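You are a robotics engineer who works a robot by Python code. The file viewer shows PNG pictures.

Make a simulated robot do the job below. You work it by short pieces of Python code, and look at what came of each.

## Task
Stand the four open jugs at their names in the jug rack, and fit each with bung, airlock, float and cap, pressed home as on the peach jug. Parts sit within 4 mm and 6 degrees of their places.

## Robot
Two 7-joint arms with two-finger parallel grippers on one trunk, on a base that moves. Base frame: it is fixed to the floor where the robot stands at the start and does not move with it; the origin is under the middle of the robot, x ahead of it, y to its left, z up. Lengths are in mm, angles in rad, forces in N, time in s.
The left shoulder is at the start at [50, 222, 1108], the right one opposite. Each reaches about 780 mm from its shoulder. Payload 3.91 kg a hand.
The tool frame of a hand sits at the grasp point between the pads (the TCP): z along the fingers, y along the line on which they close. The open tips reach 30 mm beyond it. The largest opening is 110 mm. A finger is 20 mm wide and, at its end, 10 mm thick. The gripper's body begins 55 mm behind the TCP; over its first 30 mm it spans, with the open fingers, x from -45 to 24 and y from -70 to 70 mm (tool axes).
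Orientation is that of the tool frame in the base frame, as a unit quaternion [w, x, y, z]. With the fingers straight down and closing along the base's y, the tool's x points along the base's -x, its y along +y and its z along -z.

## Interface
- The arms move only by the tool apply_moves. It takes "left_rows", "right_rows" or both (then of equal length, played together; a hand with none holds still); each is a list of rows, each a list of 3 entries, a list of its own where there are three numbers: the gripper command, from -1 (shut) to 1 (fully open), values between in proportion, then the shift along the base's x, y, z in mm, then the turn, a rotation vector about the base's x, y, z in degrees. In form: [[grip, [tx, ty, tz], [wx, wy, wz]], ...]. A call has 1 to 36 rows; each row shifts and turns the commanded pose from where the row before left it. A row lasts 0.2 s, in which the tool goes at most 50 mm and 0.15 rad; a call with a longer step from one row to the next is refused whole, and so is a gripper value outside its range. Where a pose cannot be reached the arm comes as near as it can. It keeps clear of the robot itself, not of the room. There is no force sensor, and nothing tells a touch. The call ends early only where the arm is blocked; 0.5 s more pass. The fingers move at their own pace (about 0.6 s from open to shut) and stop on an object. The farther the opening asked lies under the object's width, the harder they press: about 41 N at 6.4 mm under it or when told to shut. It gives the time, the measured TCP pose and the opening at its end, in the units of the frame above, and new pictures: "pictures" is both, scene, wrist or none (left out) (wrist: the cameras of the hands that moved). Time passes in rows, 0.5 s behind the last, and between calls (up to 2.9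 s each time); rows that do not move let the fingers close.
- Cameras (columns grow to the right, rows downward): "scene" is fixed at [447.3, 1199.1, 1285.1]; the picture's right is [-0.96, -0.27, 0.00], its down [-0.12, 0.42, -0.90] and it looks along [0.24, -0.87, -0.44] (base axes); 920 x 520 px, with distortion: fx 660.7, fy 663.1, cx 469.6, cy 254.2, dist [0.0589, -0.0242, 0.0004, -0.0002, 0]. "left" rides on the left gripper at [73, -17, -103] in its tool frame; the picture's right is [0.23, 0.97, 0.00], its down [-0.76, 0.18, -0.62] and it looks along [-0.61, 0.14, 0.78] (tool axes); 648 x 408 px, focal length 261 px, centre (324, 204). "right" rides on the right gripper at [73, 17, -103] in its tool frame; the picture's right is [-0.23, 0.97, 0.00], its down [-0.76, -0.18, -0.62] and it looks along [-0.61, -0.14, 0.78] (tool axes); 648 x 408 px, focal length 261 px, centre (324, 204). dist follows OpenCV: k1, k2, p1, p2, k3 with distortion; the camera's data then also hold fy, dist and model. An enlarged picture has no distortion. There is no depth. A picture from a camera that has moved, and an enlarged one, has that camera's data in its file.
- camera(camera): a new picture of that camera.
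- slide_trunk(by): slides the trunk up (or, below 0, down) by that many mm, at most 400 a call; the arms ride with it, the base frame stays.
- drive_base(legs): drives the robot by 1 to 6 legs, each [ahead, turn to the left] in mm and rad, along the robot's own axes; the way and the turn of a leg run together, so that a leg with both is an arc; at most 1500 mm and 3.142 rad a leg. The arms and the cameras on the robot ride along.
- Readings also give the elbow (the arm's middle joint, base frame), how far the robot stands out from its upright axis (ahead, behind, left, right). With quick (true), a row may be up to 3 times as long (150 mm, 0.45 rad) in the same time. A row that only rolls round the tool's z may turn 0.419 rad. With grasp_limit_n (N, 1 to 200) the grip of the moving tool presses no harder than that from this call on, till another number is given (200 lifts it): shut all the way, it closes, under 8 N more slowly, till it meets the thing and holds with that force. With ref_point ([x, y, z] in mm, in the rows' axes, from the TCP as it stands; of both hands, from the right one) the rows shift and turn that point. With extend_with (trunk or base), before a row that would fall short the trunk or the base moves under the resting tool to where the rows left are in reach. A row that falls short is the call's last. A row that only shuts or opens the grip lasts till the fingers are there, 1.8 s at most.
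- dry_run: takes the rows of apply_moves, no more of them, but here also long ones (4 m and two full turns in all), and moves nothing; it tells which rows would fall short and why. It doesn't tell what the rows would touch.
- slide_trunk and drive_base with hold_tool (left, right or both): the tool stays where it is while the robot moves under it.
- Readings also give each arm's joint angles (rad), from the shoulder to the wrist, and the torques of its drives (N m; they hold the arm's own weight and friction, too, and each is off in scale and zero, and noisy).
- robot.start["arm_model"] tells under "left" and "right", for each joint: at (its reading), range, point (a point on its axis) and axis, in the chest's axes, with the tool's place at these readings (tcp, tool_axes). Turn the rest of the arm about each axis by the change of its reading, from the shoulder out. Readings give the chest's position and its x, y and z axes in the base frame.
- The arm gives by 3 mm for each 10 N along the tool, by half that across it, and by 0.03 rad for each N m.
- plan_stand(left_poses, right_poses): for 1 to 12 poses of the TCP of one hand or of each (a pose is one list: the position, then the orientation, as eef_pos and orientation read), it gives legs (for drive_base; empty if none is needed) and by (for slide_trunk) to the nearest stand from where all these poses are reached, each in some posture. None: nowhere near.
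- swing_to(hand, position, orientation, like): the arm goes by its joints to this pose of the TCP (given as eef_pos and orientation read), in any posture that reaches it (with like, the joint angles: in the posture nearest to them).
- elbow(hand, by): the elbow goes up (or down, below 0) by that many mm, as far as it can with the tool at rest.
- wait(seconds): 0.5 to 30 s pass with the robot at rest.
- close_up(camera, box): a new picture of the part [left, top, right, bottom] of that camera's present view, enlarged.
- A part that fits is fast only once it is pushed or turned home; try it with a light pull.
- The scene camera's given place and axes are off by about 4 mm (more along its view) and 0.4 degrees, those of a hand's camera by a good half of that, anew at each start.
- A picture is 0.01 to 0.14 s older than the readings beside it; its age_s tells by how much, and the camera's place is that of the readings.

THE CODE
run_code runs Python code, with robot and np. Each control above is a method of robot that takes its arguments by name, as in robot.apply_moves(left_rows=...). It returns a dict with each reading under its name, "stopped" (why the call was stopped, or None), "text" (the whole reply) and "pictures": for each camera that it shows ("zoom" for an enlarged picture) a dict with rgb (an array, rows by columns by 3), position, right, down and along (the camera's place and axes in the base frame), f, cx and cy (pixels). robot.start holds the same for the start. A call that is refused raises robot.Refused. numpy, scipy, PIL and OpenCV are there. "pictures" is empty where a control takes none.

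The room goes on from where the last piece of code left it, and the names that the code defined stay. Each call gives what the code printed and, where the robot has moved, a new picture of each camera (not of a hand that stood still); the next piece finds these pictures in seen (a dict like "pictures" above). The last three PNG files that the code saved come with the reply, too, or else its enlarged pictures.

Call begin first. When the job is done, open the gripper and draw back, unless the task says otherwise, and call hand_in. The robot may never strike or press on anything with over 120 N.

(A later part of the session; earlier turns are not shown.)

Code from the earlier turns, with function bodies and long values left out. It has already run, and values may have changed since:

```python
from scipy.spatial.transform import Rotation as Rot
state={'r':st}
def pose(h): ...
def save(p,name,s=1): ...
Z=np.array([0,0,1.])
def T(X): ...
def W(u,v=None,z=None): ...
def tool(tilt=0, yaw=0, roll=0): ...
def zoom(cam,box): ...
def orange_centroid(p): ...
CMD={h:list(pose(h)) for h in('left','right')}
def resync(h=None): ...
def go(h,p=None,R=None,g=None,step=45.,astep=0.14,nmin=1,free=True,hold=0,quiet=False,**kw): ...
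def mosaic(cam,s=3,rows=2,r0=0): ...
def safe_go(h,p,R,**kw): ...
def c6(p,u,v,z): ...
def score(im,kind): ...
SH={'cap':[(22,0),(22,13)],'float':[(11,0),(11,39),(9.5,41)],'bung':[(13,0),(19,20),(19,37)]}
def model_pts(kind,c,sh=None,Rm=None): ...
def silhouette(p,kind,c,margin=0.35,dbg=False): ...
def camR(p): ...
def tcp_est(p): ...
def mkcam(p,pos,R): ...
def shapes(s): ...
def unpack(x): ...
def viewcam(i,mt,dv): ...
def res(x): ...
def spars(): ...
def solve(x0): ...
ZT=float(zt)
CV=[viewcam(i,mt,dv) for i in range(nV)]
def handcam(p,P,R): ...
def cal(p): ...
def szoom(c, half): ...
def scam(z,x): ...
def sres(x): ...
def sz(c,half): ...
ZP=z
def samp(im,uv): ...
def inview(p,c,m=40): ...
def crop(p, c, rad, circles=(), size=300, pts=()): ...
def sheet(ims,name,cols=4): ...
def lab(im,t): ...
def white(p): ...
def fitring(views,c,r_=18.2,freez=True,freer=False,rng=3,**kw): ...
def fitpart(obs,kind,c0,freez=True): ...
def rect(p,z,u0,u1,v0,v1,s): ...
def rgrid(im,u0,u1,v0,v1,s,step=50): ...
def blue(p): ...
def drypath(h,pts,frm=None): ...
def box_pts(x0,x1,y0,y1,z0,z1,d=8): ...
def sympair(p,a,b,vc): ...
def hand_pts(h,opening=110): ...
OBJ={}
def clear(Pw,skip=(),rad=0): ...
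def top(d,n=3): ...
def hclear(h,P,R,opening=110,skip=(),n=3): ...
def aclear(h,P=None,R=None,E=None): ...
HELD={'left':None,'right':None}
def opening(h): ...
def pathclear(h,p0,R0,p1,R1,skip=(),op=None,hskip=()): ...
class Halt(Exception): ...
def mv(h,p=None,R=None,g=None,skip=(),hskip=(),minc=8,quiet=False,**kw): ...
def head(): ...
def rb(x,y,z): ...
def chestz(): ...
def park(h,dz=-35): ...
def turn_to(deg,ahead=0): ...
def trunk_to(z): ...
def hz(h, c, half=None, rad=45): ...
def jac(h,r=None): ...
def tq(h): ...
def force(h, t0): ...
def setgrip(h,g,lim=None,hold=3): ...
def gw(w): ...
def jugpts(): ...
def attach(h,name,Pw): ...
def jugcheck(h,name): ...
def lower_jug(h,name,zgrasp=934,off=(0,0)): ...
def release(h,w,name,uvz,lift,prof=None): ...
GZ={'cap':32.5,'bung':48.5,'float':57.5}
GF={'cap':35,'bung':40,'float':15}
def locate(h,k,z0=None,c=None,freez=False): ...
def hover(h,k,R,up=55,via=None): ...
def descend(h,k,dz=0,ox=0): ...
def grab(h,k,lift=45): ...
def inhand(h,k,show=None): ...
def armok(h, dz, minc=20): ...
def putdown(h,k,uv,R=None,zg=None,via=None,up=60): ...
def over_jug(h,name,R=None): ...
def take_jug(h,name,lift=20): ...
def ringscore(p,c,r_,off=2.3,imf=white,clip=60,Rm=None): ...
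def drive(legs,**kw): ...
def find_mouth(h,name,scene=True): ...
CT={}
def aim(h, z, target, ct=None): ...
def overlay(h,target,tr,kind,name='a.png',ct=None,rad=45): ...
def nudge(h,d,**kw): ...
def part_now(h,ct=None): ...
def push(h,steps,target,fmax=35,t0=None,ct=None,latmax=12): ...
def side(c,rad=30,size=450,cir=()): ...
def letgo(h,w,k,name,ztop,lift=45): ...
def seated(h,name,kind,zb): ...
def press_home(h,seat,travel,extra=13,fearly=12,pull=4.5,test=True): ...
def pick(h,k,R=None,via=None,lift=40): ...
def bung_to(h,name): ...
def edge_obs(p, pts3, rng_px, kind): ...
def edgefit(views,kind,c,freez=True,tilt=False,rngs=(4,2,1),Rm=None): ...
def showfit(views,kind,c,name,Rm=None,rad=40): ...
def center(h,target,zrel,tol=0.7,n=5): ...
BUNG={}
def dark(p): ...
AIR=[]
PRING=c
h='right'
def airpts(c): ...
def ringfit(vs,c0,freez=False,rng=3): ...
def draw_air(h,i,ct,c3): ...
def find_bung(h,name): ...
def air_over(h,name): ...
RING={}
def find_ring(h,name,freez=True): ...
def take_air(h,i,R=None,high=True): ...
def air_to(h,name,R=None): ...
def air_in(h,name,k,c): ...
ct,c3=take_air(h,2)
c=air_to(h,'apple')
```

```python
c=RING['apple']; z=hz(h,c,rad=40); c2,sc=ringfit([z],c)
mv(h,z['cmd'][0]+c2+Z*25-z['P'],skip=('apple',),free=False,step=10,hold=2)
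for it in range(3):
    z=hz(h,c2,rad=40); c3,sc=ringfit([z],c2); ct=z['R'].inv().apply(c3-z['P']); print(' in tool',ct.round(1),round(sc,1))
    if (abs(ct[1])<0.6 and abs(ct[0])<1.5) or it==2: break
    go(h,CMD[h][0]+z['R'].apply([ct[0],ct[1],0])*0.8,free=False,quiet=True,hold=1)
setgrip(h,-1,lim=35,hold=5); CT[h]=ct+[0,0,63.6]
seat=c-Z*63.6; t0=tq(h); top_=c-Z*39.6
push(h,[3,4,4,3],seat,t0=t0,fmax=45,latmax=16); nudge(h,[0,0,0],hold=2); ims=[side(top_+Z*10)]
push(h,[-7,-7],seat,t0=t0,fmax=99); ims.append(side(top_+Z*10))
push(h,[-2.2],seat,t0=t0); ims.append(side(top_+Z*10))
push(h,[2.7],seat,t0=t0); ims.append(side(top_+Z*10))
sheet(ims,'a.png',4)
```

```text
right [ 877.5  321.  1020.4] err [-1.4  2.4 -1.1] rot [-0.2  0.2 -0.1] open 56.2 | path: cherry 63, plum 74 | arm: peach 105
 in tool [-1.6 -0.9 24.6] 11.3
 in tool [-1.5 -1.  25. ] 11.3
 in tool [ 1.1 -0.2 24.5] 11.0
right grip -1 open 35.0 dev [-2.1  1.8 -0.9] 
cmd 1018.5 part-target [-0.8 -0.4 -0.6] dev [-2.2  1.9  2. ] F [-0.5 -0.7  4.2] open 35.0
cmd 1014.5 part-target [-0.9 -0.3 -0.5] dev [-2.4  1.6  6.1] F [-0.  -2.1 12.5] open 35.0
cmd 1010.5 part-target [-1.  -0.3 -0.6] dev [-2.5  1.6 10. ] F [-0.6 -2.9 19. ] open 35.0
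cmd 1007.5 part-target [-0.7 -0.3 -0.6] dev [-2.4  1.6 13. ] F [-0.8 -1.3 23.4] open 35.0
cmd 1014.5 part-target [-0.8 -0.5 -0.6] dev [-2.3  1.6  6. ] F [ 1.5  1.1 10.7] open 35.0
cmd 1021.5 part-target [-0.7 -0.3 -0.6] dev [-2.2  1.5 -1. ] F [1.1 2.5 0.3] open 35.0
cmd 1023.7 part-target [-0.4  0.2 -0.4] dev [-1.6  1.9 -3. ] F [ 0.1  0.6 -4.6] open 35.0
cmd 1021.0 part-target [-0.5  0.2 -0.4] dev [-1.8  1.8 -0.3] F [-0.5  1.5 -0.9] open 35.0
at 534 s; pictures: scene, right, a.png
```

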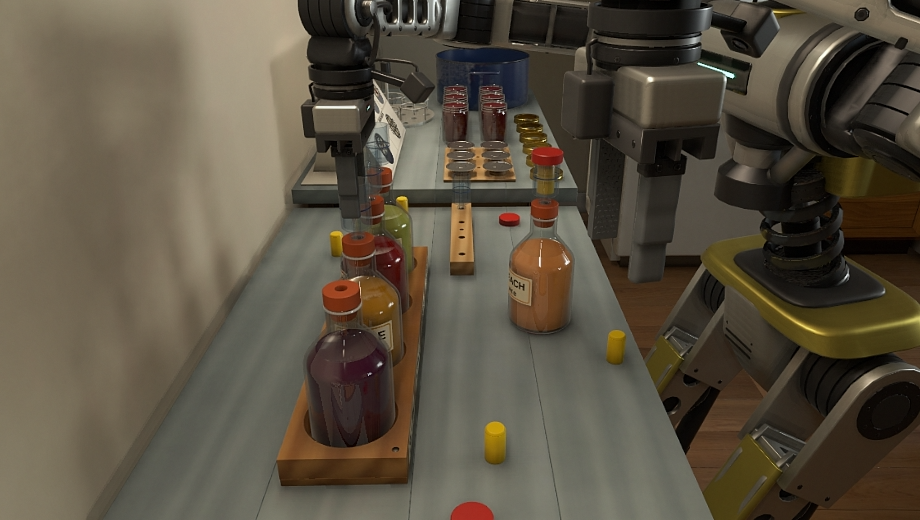

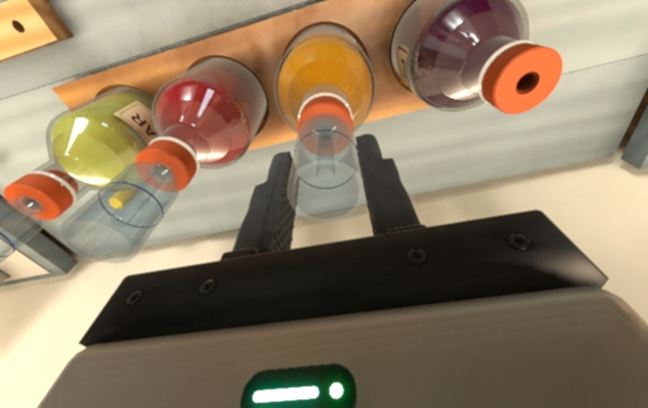

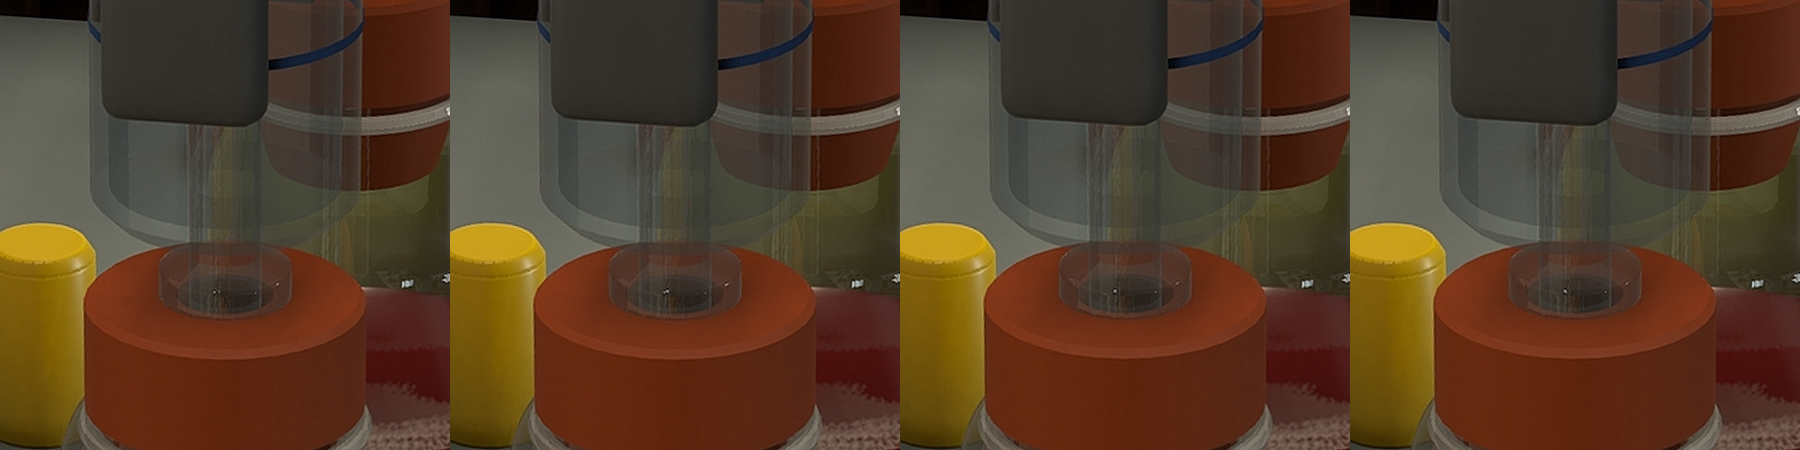

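```python
letgo(h,56,'air3','apple',1026.5,lift=55)
find_ring(h,'apple')
mv(h,W(780,200,1085),quiet=True)
mv(h,W(770,-100,1085),quiet=True)
turn_to(15)
mv(h,W(770,-190,1050),tool(0,-10),quiet=True)
ct,c3=take_air(h,3,R=tool(0,-10)); draw_air(h,3,ct,c3); CT[h]=CT[h]+[0,0,63.6]
mv(h,[*CMD[h][0][:2],1075],quiet=True)
mv(h,W(780,0,1075),tool(0,0),quiet=True)
mv(h,W(785,300,1075),tool(0,10))
c=air_to(h,'plum',tool(0,10)); print(state['r']['right_joint angles'])
```

```text
right grip 0.02 open 55.9 dev [-1.6  1.6 -0.6] 
right [ 878.2  317.1 1075.5] err [-3.2  0.1 -0.5] rot [0.2 0.2 0. ] open 55.9 | path: cherry 61, plum 75 | arm: peach 115
apple ring [878.5 318.9 996.7] to bung [-1.3  0.9 72.2] 14.3
base [363.09 260.75] 14.866763141933642 None
right [ 761.6 -201.7  898.5] err [-0.7 -1.3  0.3] rot [ 0.1 -0.  -0.1] open 54.1 | path: rtable 77, stand 82 | arm: poster 125
air4 [ 0.4 -0.5  0. ] 11.0
right [ 763.9 -201.2  850.8] err [ 0.9 -0.5  0.1] rot [ 0.1 -0.  -0.1] open 54.1 | path: stand 35, rtable 43 | arm: poster 123
 in tool [-0.1  0.8 25. ] 14.1
 in tool [ 0.1 -0.1 25.3] 14.1
right grip -1 open 34.6 dev [ 0.1 -0.2  0.2] 
 lift [-1.5 -0.  -0.9] [ 1.3 -0.9  1. ]
 lift [ 0.6  0.  -3.1] [ 1.  -0.1  2. ]
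 lift [-0.9  0.2 -0.5] [ 0.9  1.4 -0.1]
right [ 761.7 -199.5  984.4] err [-1.5  0.5  3.7] rot [ 0.1 -0.  -0.1] open 34.6 | path: held-table 32, stand 65 | arm: poster 150
right [ 786.1  296.4 1075.6] err [ 1.1 -3.6  0.6] rot [-0.1  0.  -0.1] open 34.6 | path: held-apple 58, held-cherry 61 | arm: peach 125
right [ 876.6  443.9 1073.8] err [-0.3  0.9 -1.2] rot [-0.1  0.2  0.1] open 34.6 | path: held-plum 30, otherhand 58 | arm: peach 89
plum bung [877.1 442.9 924.9] moved [ 0.2 -0.1  0. ] 0.82
right [ 876.1  443.8 1056.9] err [-1.8  1.3  1.3] rot [ 0.1  0.  -0.1] open 34.6 | path: plum 69, apple 74 | arm: peach 84
  off [-1.2  0.8  4.6]
  off [ 0.3 -1.  -0.1]
  off [ 0.3 -1.1 -0.1]
  off [0.6 0.6 1.1]
  off [0.7 0.5 1.1]
[1.763, -0.171, -1.536, 0.635, -1.457, 1.724, -2.234]
at 564 s; pictures: scene, right, left, a.png, b.png
```

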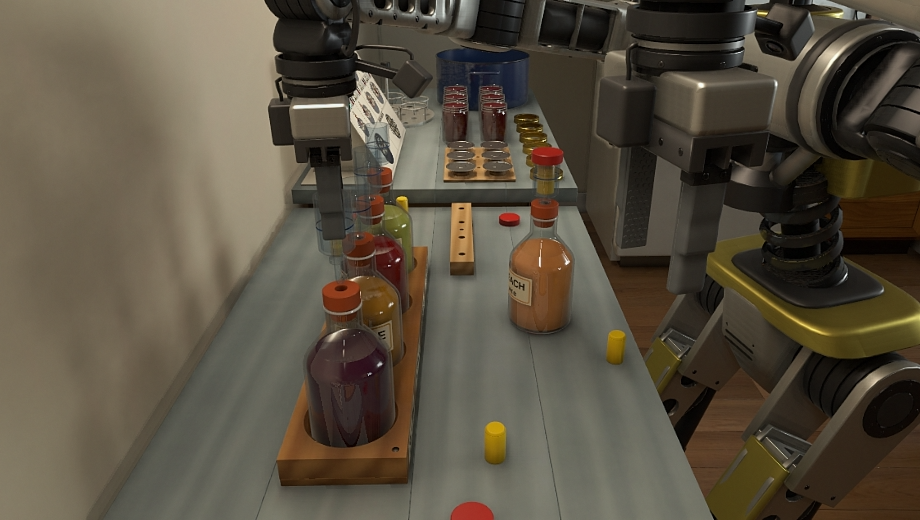

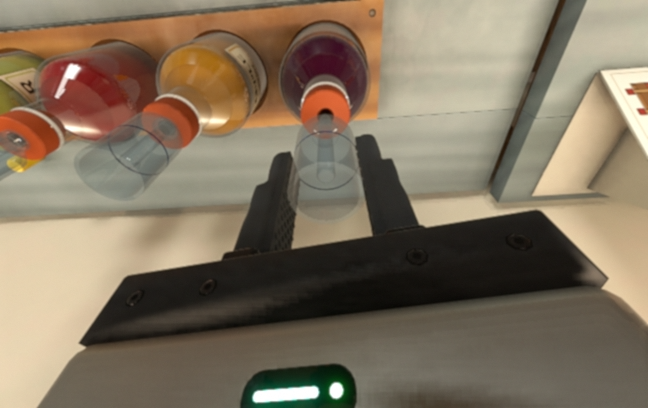

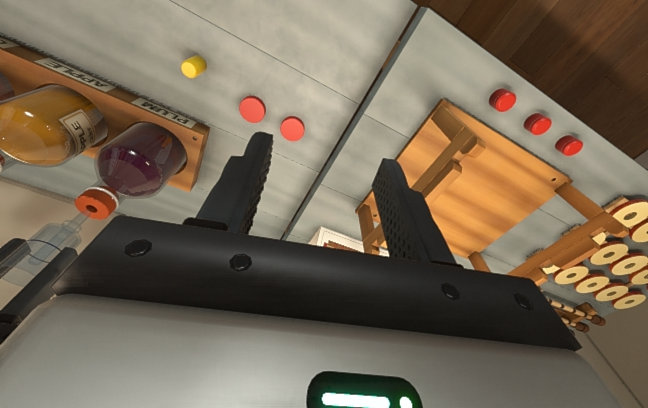

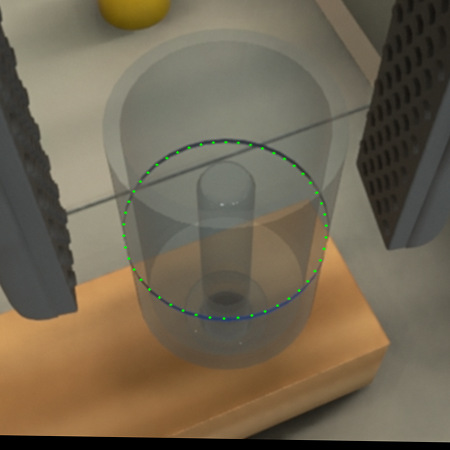

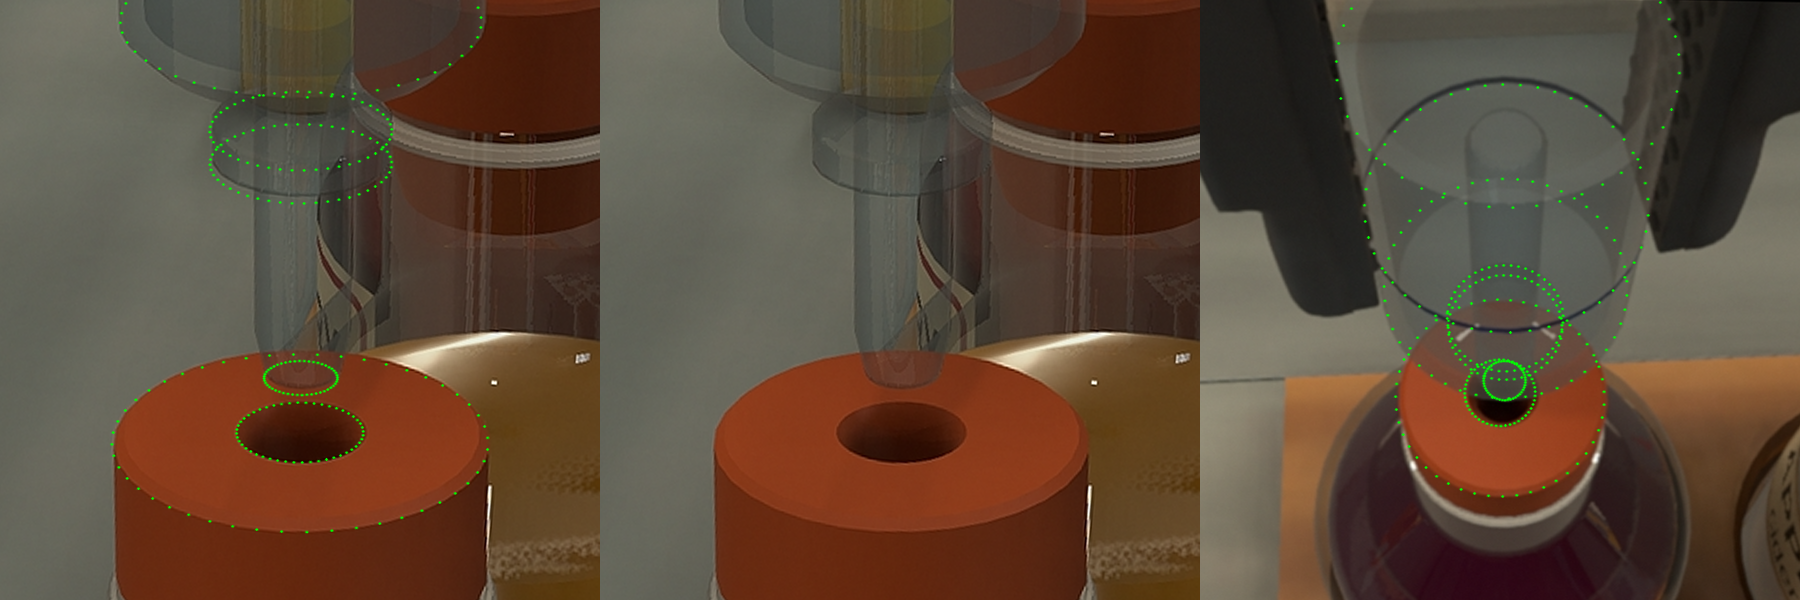

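```python
def press_home(h,seat,travel,fearly=12,pull=2.2,fpress=24,step=4):
    n=int(np.ceil((travel-1.5)/step)); t0=tq(h); z0=CMD[h][0][2]; devs=[]; Fs=[]
    def one(dz,show=True):
        nudge(h,[0,0,-dz],step=4); P,R=pose(h); f=force(h,t0); d=T(P-CMD[h][0])
        if show: print(f'cmd {CMD[h][0][2]:.1f} part-target',T(P+R.apply(CT[h])-seat).round(1),'dev',d.round(1),'F',f.round(1),'open',opening(h))
        if state['bad']: raise Halt('stopped')
        return f,d
    for i in range(n):
        f,d=one((travel-1.5)/n,show=i>=n-2); devs.append(d[2]); Fs.append(f[2])
        if f[2]>fearly or np.hypot(*f[:2])>12: print(f,d); raise Halt('resistance before the seat')
    d0=np.mean(devs[:max(1,n-1)]); f0=np.mean(Fs[:max(1,n-1)])
    for i in range(7):
        f,d=one(3)
        if f[2]-f0>fpress: break
    nudge(h,[0,0,0],hold=2); state['pressed']=side(seat+Z*state.get('look',20))
    zn=0.5*((pose(h)[0][2]-d0)+(CMD[h][0][2]+(f[2]-f0)/1.85))-0.5
    dz=zn-CMD[h][0][2]; one(-dz/2,False); f,d=one(-dz/2)
    if pull:
        pl=np.clip(pull+(f[2]-f0)/3,0.5,3.2); f,d=one(-pl); state['pulled']=side(seat+Z*state.get('look',20)); one(pl+0.7)
    return t0
state['look']=33.5
seat=c-Z*23.5
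press_home(h,seat,part_now(h)[2]+0.5-seat[2])
s1=side(seat+Z*33.5)
letgo(h,56,'air4','plum',1026.5,lift=50)
c,z,sv=find_ring(h,'plum'); sheet([state['pressed'],state['pulled'],s1,crop(sv,c,45,[(c,18)],450)[0]],'c.png',4)
```

```text
cmd 1026.0 part-target [0.4 0.1 4. ] dev [0.  0.9 0.1] F [-0.6  0.4 -0.2] open 34.6
cmd 1022.5 part-target [ 0.1 -0.1  1.6] dev [-0.2  0.7  1.2] F [-0.3  0.7 -0.6] open 34.6
cmd 1019.5 part-target [-1.2  0.8 -0.8] dev [-1.6  1.4  1.8] F [-0.8  0.5  0.4] open 34.6
cmd 1016.5 part-target [-1.2  0.7 -0.8] dev [-1.7  1.3  4.8] F [0.1 0.  5.9] open 34.6
cmd 1013.5 part-target [-1.1  0.9 -0.8] dev [-1.9  1.2  7.8] F [-0.1  0.4 11.1] open 34.6
cmd 1010.5 part-target [-1.4  1.1 -0.8] dev [-2.   1.2 10.8] F [-0.4 -0.5 17.3] open 34.6
cmd 1007.5 part-target [-1.3  1.  -0.8] dev [-2.   1.1 13.8] F [ 0.5 -1.2 22. ] open 34.6
cmd 1004.5 part-target [-1.   1.2 -0.9] dev [-1.9  1.1 16.7] F [-0.4 -1.3 28.1] open 34.6
cmd 1019.6 part-target [-1.1  1.1 -0.8] dev [-1.5  1.5  1.7] F [0.5 0.8 0.4] open 34.6
cmd 1022.0 part-target [-0.7  0.6 -0.8] dev [-1.4  1.4 -0.7] F [ 0.4  1.7 -5.6] open 34.6
cmd 1018.9 part-target [-0.6  0.6 -0.8] dev [-1.3  1.2  2.4] F [-0.9  1.6 -1.7] open 34.6
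right grip 0.02 open 56.3 dev [ 0.7 -0.1  2.2] 
right [ 878.5  442.4 1071.3] err [ 0.8 -0.1  2.4] rot [ 0.1 -0.1  0.4] open 56.3 | path: apple 59, otherhand 124 | arm: peach 88
plum ring [877.3 442.7 996.6] to bung [ 0.1 -0.3 71.8] 16.5
at 577 s; pictures: scene, right, c.png
```

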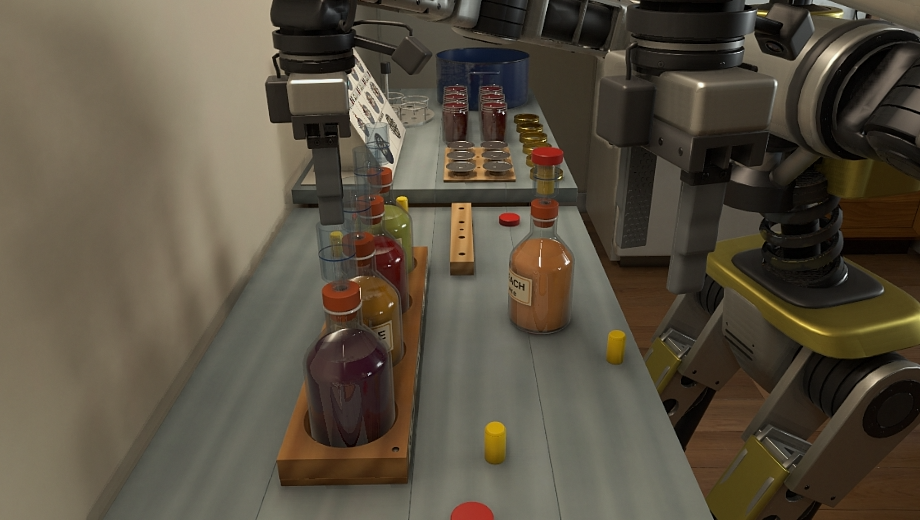

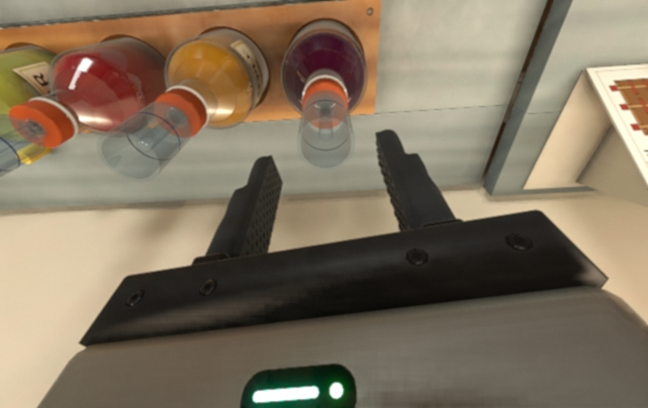

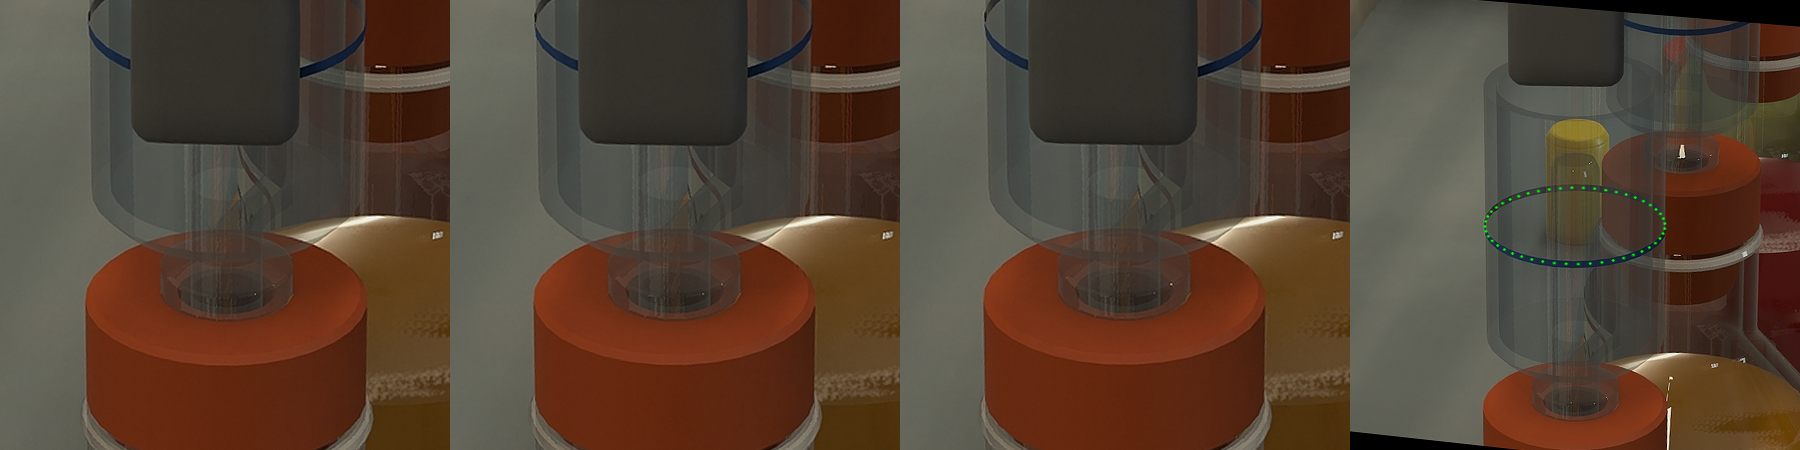

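```python
def locate(h,k,z0=None,c=None,freez=False,rngs=(3,1.5,1)):
    kind=k[:-1]; c=W(*OBJ[k][:2],ZT if z0 is None else z0) if c is None else c
    z=hz(h,c+Z*SH[kind][-1][1]/2,rad=42); c2,inl,_=edgefit([z],kind,c,freez=freez,rngs=rngs)
    if inl<0.3: showfit([z],kind,c2,'a.png'); raise Halt(f'poor fit for {k}: {inl}')
    return c2,inl,z
def pick(h,k,R=None,via=None,lift=40):
    R=R or tool(); kind=k[:-1]
    c2,z=hover(h,k,R,via=via); armok(h,55)
    c2,off=state['rel']
    P=c2+Z*(GZ[kind]-30)-R.apply([0,0,30])+off
    mv(h,P+Z*16,skip=(k,'table'),free=False,quiet=True,step=20,hold=2)
    c3,e,z=locate(h,k,c=c2); off2=CMD[h][0]-z['P']; print(' again',T(c3-c2).round(1),round(e,2),'off',T(off).round(1),T(off2).round(1))
    off=np.array([off2[0],off2[1],(off[2]+2*off2[2])/3]); state['rel']=(c3,off)
    P=c3+Z*(GZ[kind]-30)-R.apply([0,0,30])+off
    mv(h,P,skip=(k,'table'),free=False,step=8,hold=1)
    for it in range(3):
        c4,e,z=locate(h,k,c=c3); ct=z['R'].inv().apply(c4-z['P']); print(' in tool',ct.round(1),round(e,2))
        if (abs(ct[1])<0.7 and abs(ct[0])<1.6) or it==2: break
        go(h,CMD[h][0]+z['R'].apply([ct[0],ct[1],0])*0.8,free=False,quiet=True,hold=1)
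    if kind=='float': setgrip(h,gw(30),hold=2)
    grab(h,k,lift=lift); CT[h]=np.array([ct[0],-0.1,ct[2]])
    z=hz(h,pose(h)[0]+R.apply([0,0,25]),rad=42); showfit([z],kind,z['P']+z['R'].apply(CT[h]),'a.png')
def inhand2(h,kind,name='a.png',tilt=True):
    z=hz(h,pose(h)[0]-Z*28,rad=42); c0=z['P']+z['R'].apply(CT[h]); sv=sz(c0+Z*SH[kind][-1][1]/2,45)
    cb,inl,tl=edgefit([z,sv],kind,c0,tilt=tilt,rngs=(2.5,1.5,1)); ct=z['R'].inv().apply(cb-z['P'])
    print(' held: in tool',ct.round(1),'was',CT[h].round(1),'inl',round(inl,2),'tilt',T([*tl,0]).round(1))
    showfit([sv,z],kind,cb,name,Rm=Rot.from_rotvec([*np.radians(tl),0]).as_matrix()); return ct,inl,tl
mv(h,W(790,400,1085),quiet=True)
mv(h,W(790,50,1085),tool(0,0),quiet=True)
mv(h,W(900,-80,1085),quiet=True)
GF['float']=12
pick(h,'float3',tool(0,-10),via=1050)
mv(h,[*CMD[h][0][:2],1110],quiet=True)
mv(h,np.array([*RING['pear'][:2],1110]),tool(),hold=2)
ct,inl,tl=inhand2(h,'float','b.png')
```

```text
right [ 983.3  -44.2 1050.3] err [-0.7  0.4  0.3] rot [-0.1  0.2 -0.2] open 48.5 | path: wall 76, pear 88 | arm: wall 76
right [983.1 -44.5 874.6] err [-0.9  0.   1.4] rot [-0.1  0.1 -0.2] open 48.5 | path: pear 36, rack 57 | arm: pear 76
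float3 seen [983.4 -44.5 760.7] moved [-0.6  0.1  0. ] rms 0.6
 again [1.1 0.4 0. ] 0.6 off [ 1.6 -1.  -1.1] [-1.5 -0.8 -0.4]
right [985.  -44.6 817.2] err [ 2.1  0.4 -0.4] rot [ 0.1  0.1 -0.2] open 48.5 | path: rack 31, pear 31 | arm: pear 65
 in tool [-0.2 -0.1 56.2] 0.57
right grip -0.45 open 29.6 dev [ 2.1  0.4 -0.5] 
right grip -1 open 21.7 dev [ 2.2  0.4 -0.5] 
right [983.2 -44.8 857.7] err [0.3 0.2 0.1] rot [ 0.  -0.  -0.2] open 21.7 | path: pear 31, rack 35 | arm: pear 71
right [ 882.7   71.9 1110.4] err [-0.7  0.7  0.4] rot [-0.2  0.  -0.1] open 21.7 | path: held-pear 27, pear 53 | arm: peach 151
 held: in tool [-1.6 -0.3 58.1] was [-0.2 -0.1 56.2] inl 0.49 tilt [-0.1 -0.4  0. ]
at 594 s; pictures: scene, right, a.png, b.png
```

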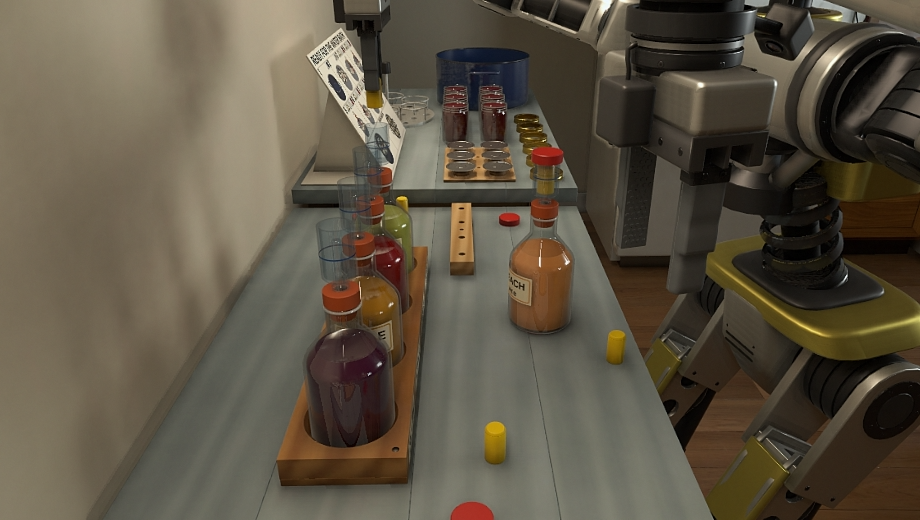

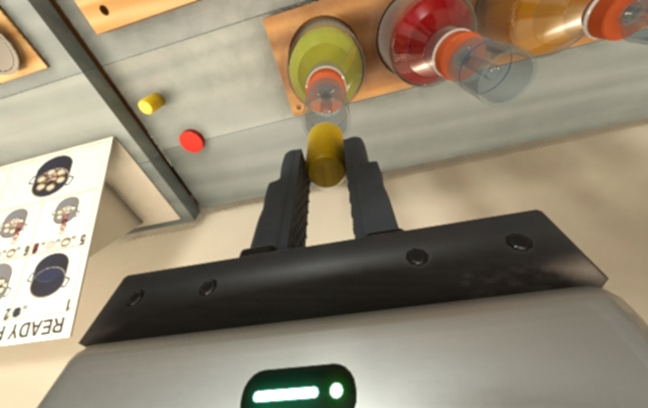

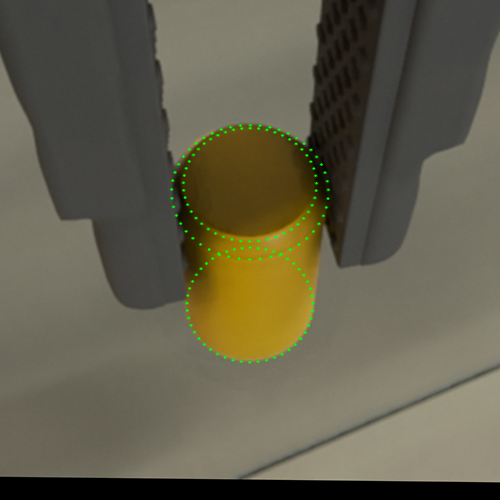

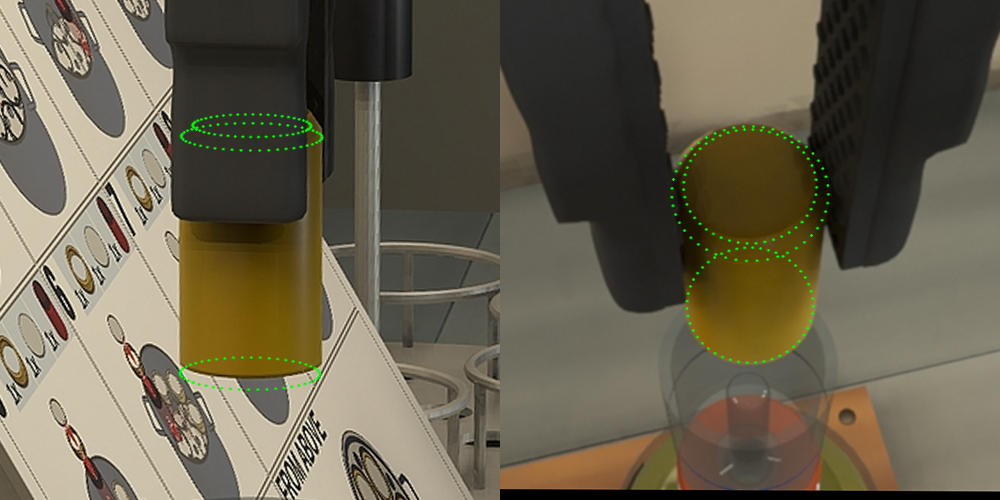

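```python
CT[h]=np.array([-0.7,-0.1,56.2])
def over_lock(h,name,kind,zrel=4):
    c,z,sv=find_ring(h,name,freez=False); top_=c+Z*30
    mv(h,aim(h,z,top_+Z*(zrel+4)),hskip=(name,),skip=(name,),free=False,step=10,hold=2)
    center(h,top_,zrel)
    z=hz(h,top_,rad=45); b=z['P']+z['R'].apply(CT[h]); cir=[(c,18),(top_,17.7)]+[(b+Z*zz,r_) for r_,zz in SH[kind]]
    sv=sz(top_,45)
    sheet([crop(sv,top_,30,cir,600)[0],crop(sv,top_,30,[],600)[0],crop(z,top_,40,cir,600)[0]],'b.png',3); return top_
tp=over_lock(h,'pear','float')
```

```text
pear ring [882.9  71.7 996.6] to bung [-0.4 -0.  71.9] 15.5
right [ 884.9   70.7 1090.8] err [ 1.7 -1.1 -0.2] rot [-0.   0.1 -0.1] open 21.7 | path: cherry 87, held-cherry 90 | arm: peach 151
  off [ 2.2 -0.7  3.8]
  off [ 0.5 -0.6  1. ]
  off [-0.6  0.5  0. ]
  off [-0.6  0.6  0. ]
  off [-0.7  0.1  1. ]
at 597 s; pictures: scene, right, b.png
```

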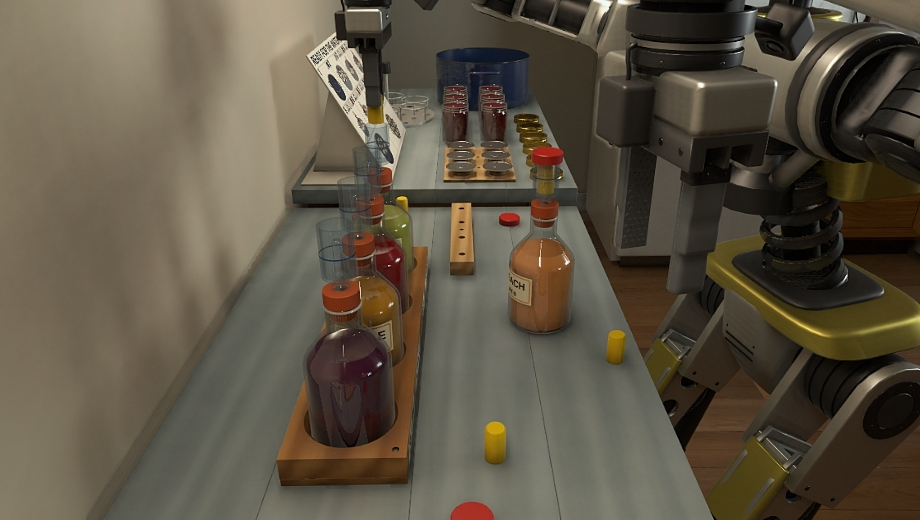

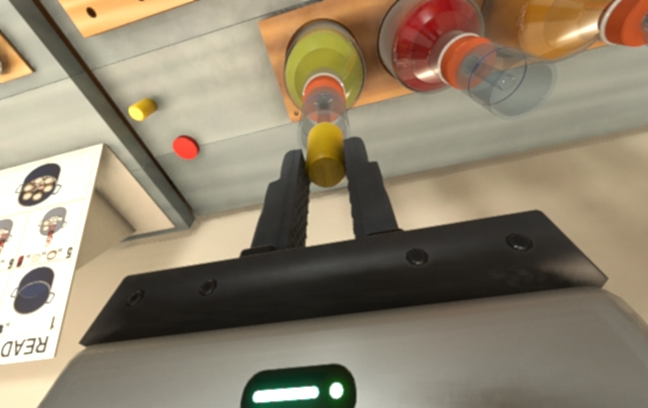

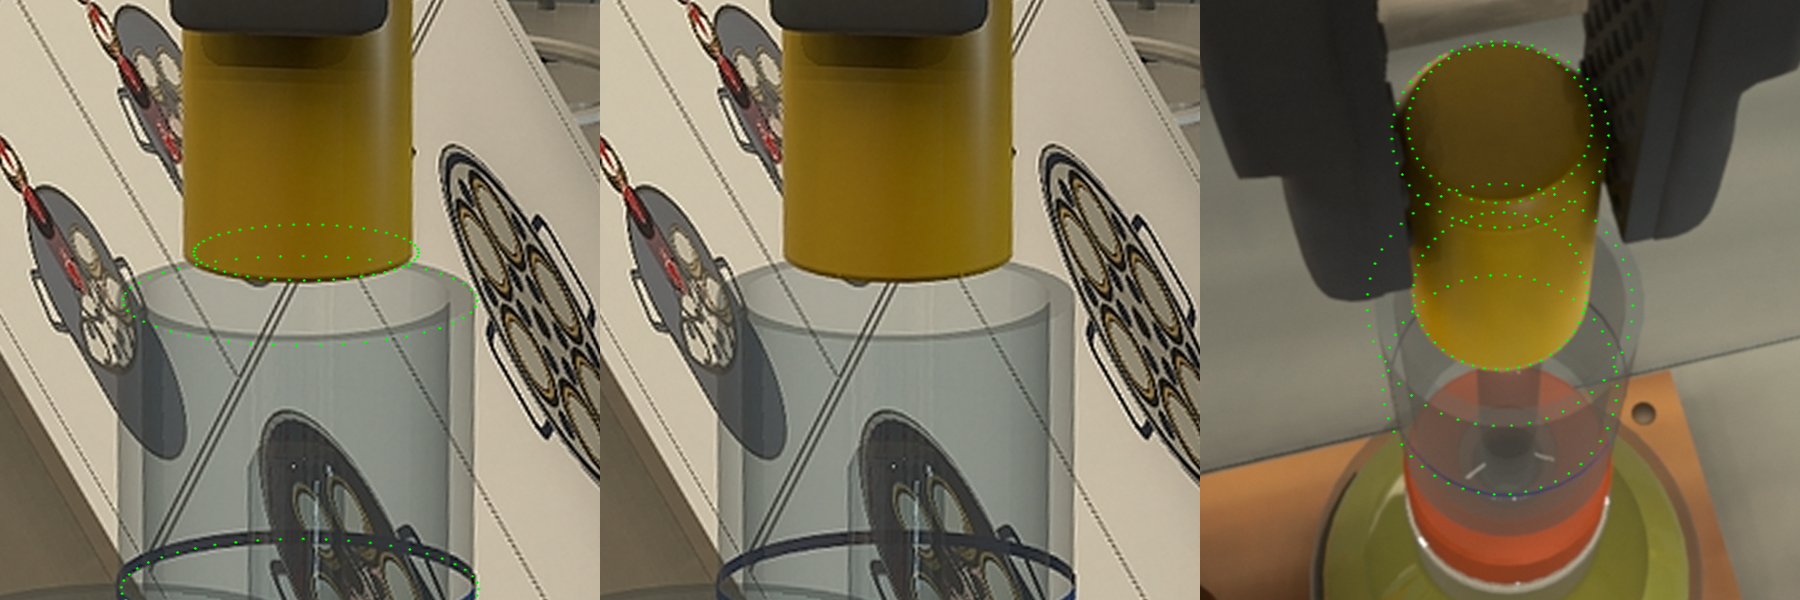

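```python
FLOAT={}
def float_in(h,name,k,tp,dv=(0,0)):
    if any(dv): nudge(h,[*dv,0],hold=1)
    b=part_now(h); travel=b[2]-(tp[2]+2.0-(CT[h][2]-30)); seat=tp-Z*53
    push(h,[travel/6]*6,seat,fmax=5)
    e=T(part_now(h)-seat); print('before release',e.round(1)); s1=side(tp-Z*8,rad=38)
    return s1
def float_release(h,name,k,s1):
    setgrip(h,gw(34),hold=4); HELD[h]=None; OBJ.pop(k,None)
    go(h,CMD[h][0]+Z*28,free=False,step=12,hold=1,quiet=True)
    return float_check(h,name,s1)
def float_check(h,name,s1=None):
    c=RING[name]; z=hz(h,c,rad=45); sv=sz(c,45); c0=c-Z*22.7
    cir=[(c,18)]+[(c0+Z*zz,r_) for r_,zz in SH['float']]
    sheet(([s1] if s1 is not None else [])+[crop(sv,c,38,cir,450)[0],crop(z,c,38,cir,450)[0]],'c.png',3)
s1=float_in(h,'pear','float3',tp,(0,-0.7))
sheet([s1],'a.png',1)
```

```text
cmd 1082.4 part-target [-0.1 -2.4 53. ] dev [ 0.6 -1.8  0.4] F [-1.1 -0.7  0. ] open 21.7
cmd 1077.6 part-target [ 0.1 -0.7 48.1] dev [0.8 0.1 0.3] F [ 0.8 -1.1  0.2] open 21.7
cmd 1072.8 part-target [-1.6  0.6 43.9] dev [-1.   1.3  0.9] F [ 1.   1.1 -0.3] open 21.7
cmd 1068.0 part-target [ 0.3 -1.  39.1] dev [ 1.  -0.3  0.9] F [ 1.1  0.6 -0.1] open 21.7
cmd 1063.2 part-target [ 1.3 -0.1 33.5] dev [1.9 0.7 0.1] F [ 2.   0.7 -0.3] open 21.7
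cmd 1058.4 part-target [-0.9 -2.  27.9] dev [-0.3 -1.2 -0.7] F [ 1.4  0.3 -0.8] open 21.7
before release [-0.7 -1.  27.8]
at 602 s; pictures: scene, right, a.png
```

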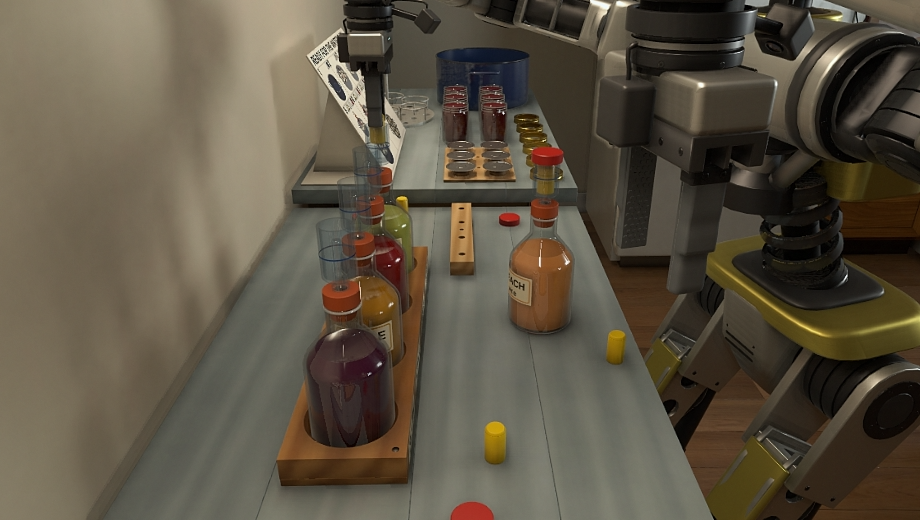

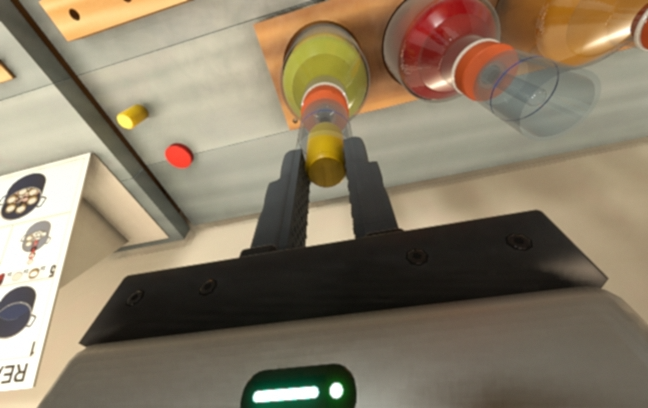

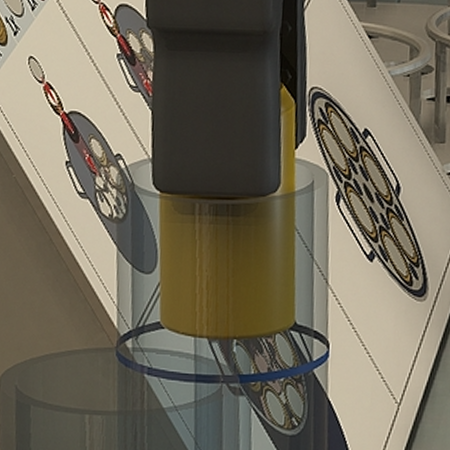

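```python
nudge(h,[0.7,0,0],hold=1); s1=side(tp-Z*8,rad=38)
float_release(h,'pear','float3',s1)
c0=PRING-Z*22.7; sheet([crop(p,PRING,38,[(PRING,18)]+[(c0+Z*zz,r_) for r_,zz in SH['float']],450)[0] for p in (ZP,CV[10])],'a.png',2)
```

```text
right grip -0.38 open 33.7 dev [ 1.3  1.6 -0.1]
at 605 s; pictures: scene, right, c.png, a.png
```

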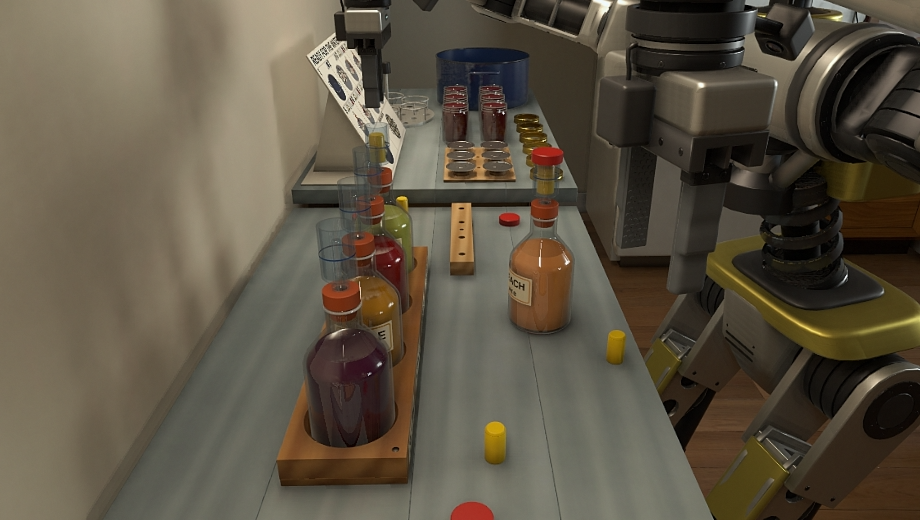

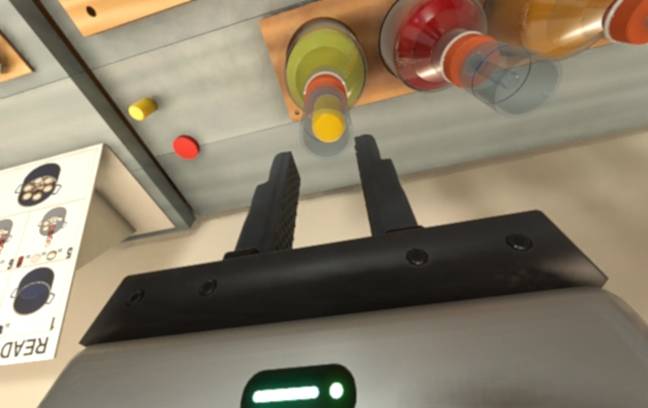

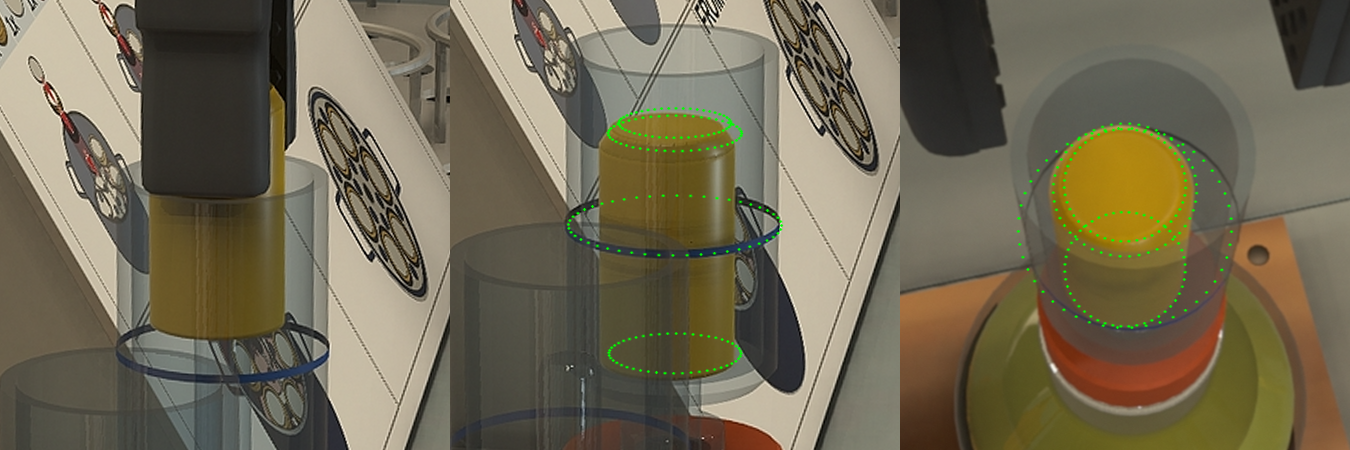

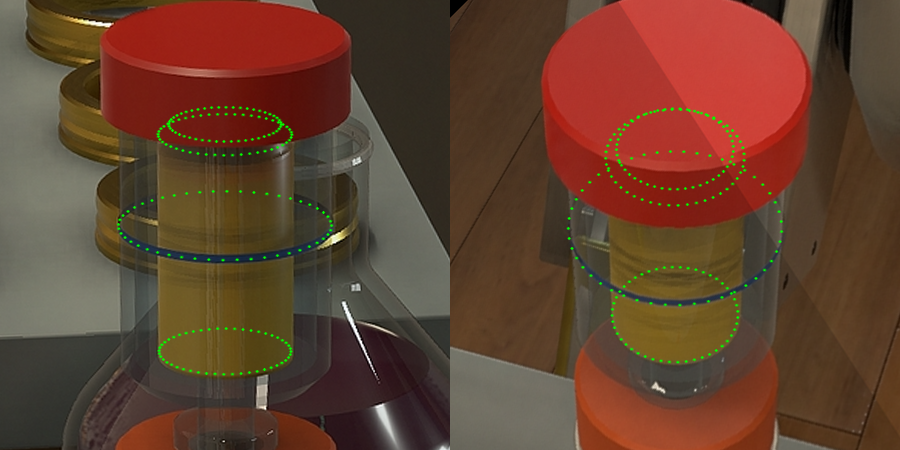

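```python
def tamp(h,name,sgn=1,fpress=15,dv=(0,0)):
    c=RING[name]+W(*dv,0); ft=c+Z*17.3; CT[h]=np.array([0,sgn*(opening(h)/2+5),30.])
    P=ft+Z*22-CMD[h][1].apply(CT[h])
    mv(h,P,skip=(name,),free=False,step=12,hold=2,quiet=True)
    center(h,ft,18,tol=0.9,n=3)
    t0=tq(h); push(h,[4,4,4,4],ft,fmax=5,t0=t0)
    if part_now(h)[2]-ft[2]>6: raise Halt('finger stopped early')
    for i in range(6):
        push(h,[3],ft,t0=t0)
        if force(h,t0)[2]>fpress: break
    s1=side(c+Z*10,rad=38); d=pose(h)[0][2]-CMD[h][0][2]
    nudge(h,[0,0,d+3],step=5); nudge(h,[0,0,30],step=8,hold=1)
    float_check(h,name,s1)
tamp(h,'pear',dv=(0.6,-0.3))
```

```text
off [ 1.  -1.   4.4]
  off [-1.1  0.4  0.6]
  off [ 0.7 -0.   1.2]
cmd 1058.0 part-target [ 2.1  0.6 14.4] dev [2.4 0.1 0.3] F [ 2.1  1.6 -0.4] open 33.7
cmd 1054.0 part-target [ 0.8  0.8 10.2] dev [1.1 0.3 0.1] F [ 2.   1.8 -1. ] open 33.7
cmd 1050.0 part-target [-0.   0.   6.3] dev [ 0.3 -0.4  0.3] F [ 1.8  1.9 -0.6] open 33.7
cmd 1046.0 part-target [ 0.2 -1.1  2. ] dev [ 0.5 -1.5 -0. ] F [ 2.1  1.3 -0.2] open 33.7
cmd 1043.0 part-target [ 0.3  0.1 -0.9] dev [ 0.6 -0.4 -0. ] F [1.2 0.3 0.7] open 33.7
cmd 1040.0 part-target [0.5 2.4 0.7] dev [0.6 1.8 4.5] F [0.6 0.7 6.2] open 33.5
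cmd 1037.0 part-target [0.3 2.2 0.6] dev [0.4 1.4 7.3] F [ 1.5  1.5 10.5] open 33.8
cmd 1034.0 part-target [0.4 2.6 0.5] dev [ 0.3  1.7 10.2] F [ 1.2  0.1 15.2] open 33.4
at 613 s; pictures: scene, right, c.png
```

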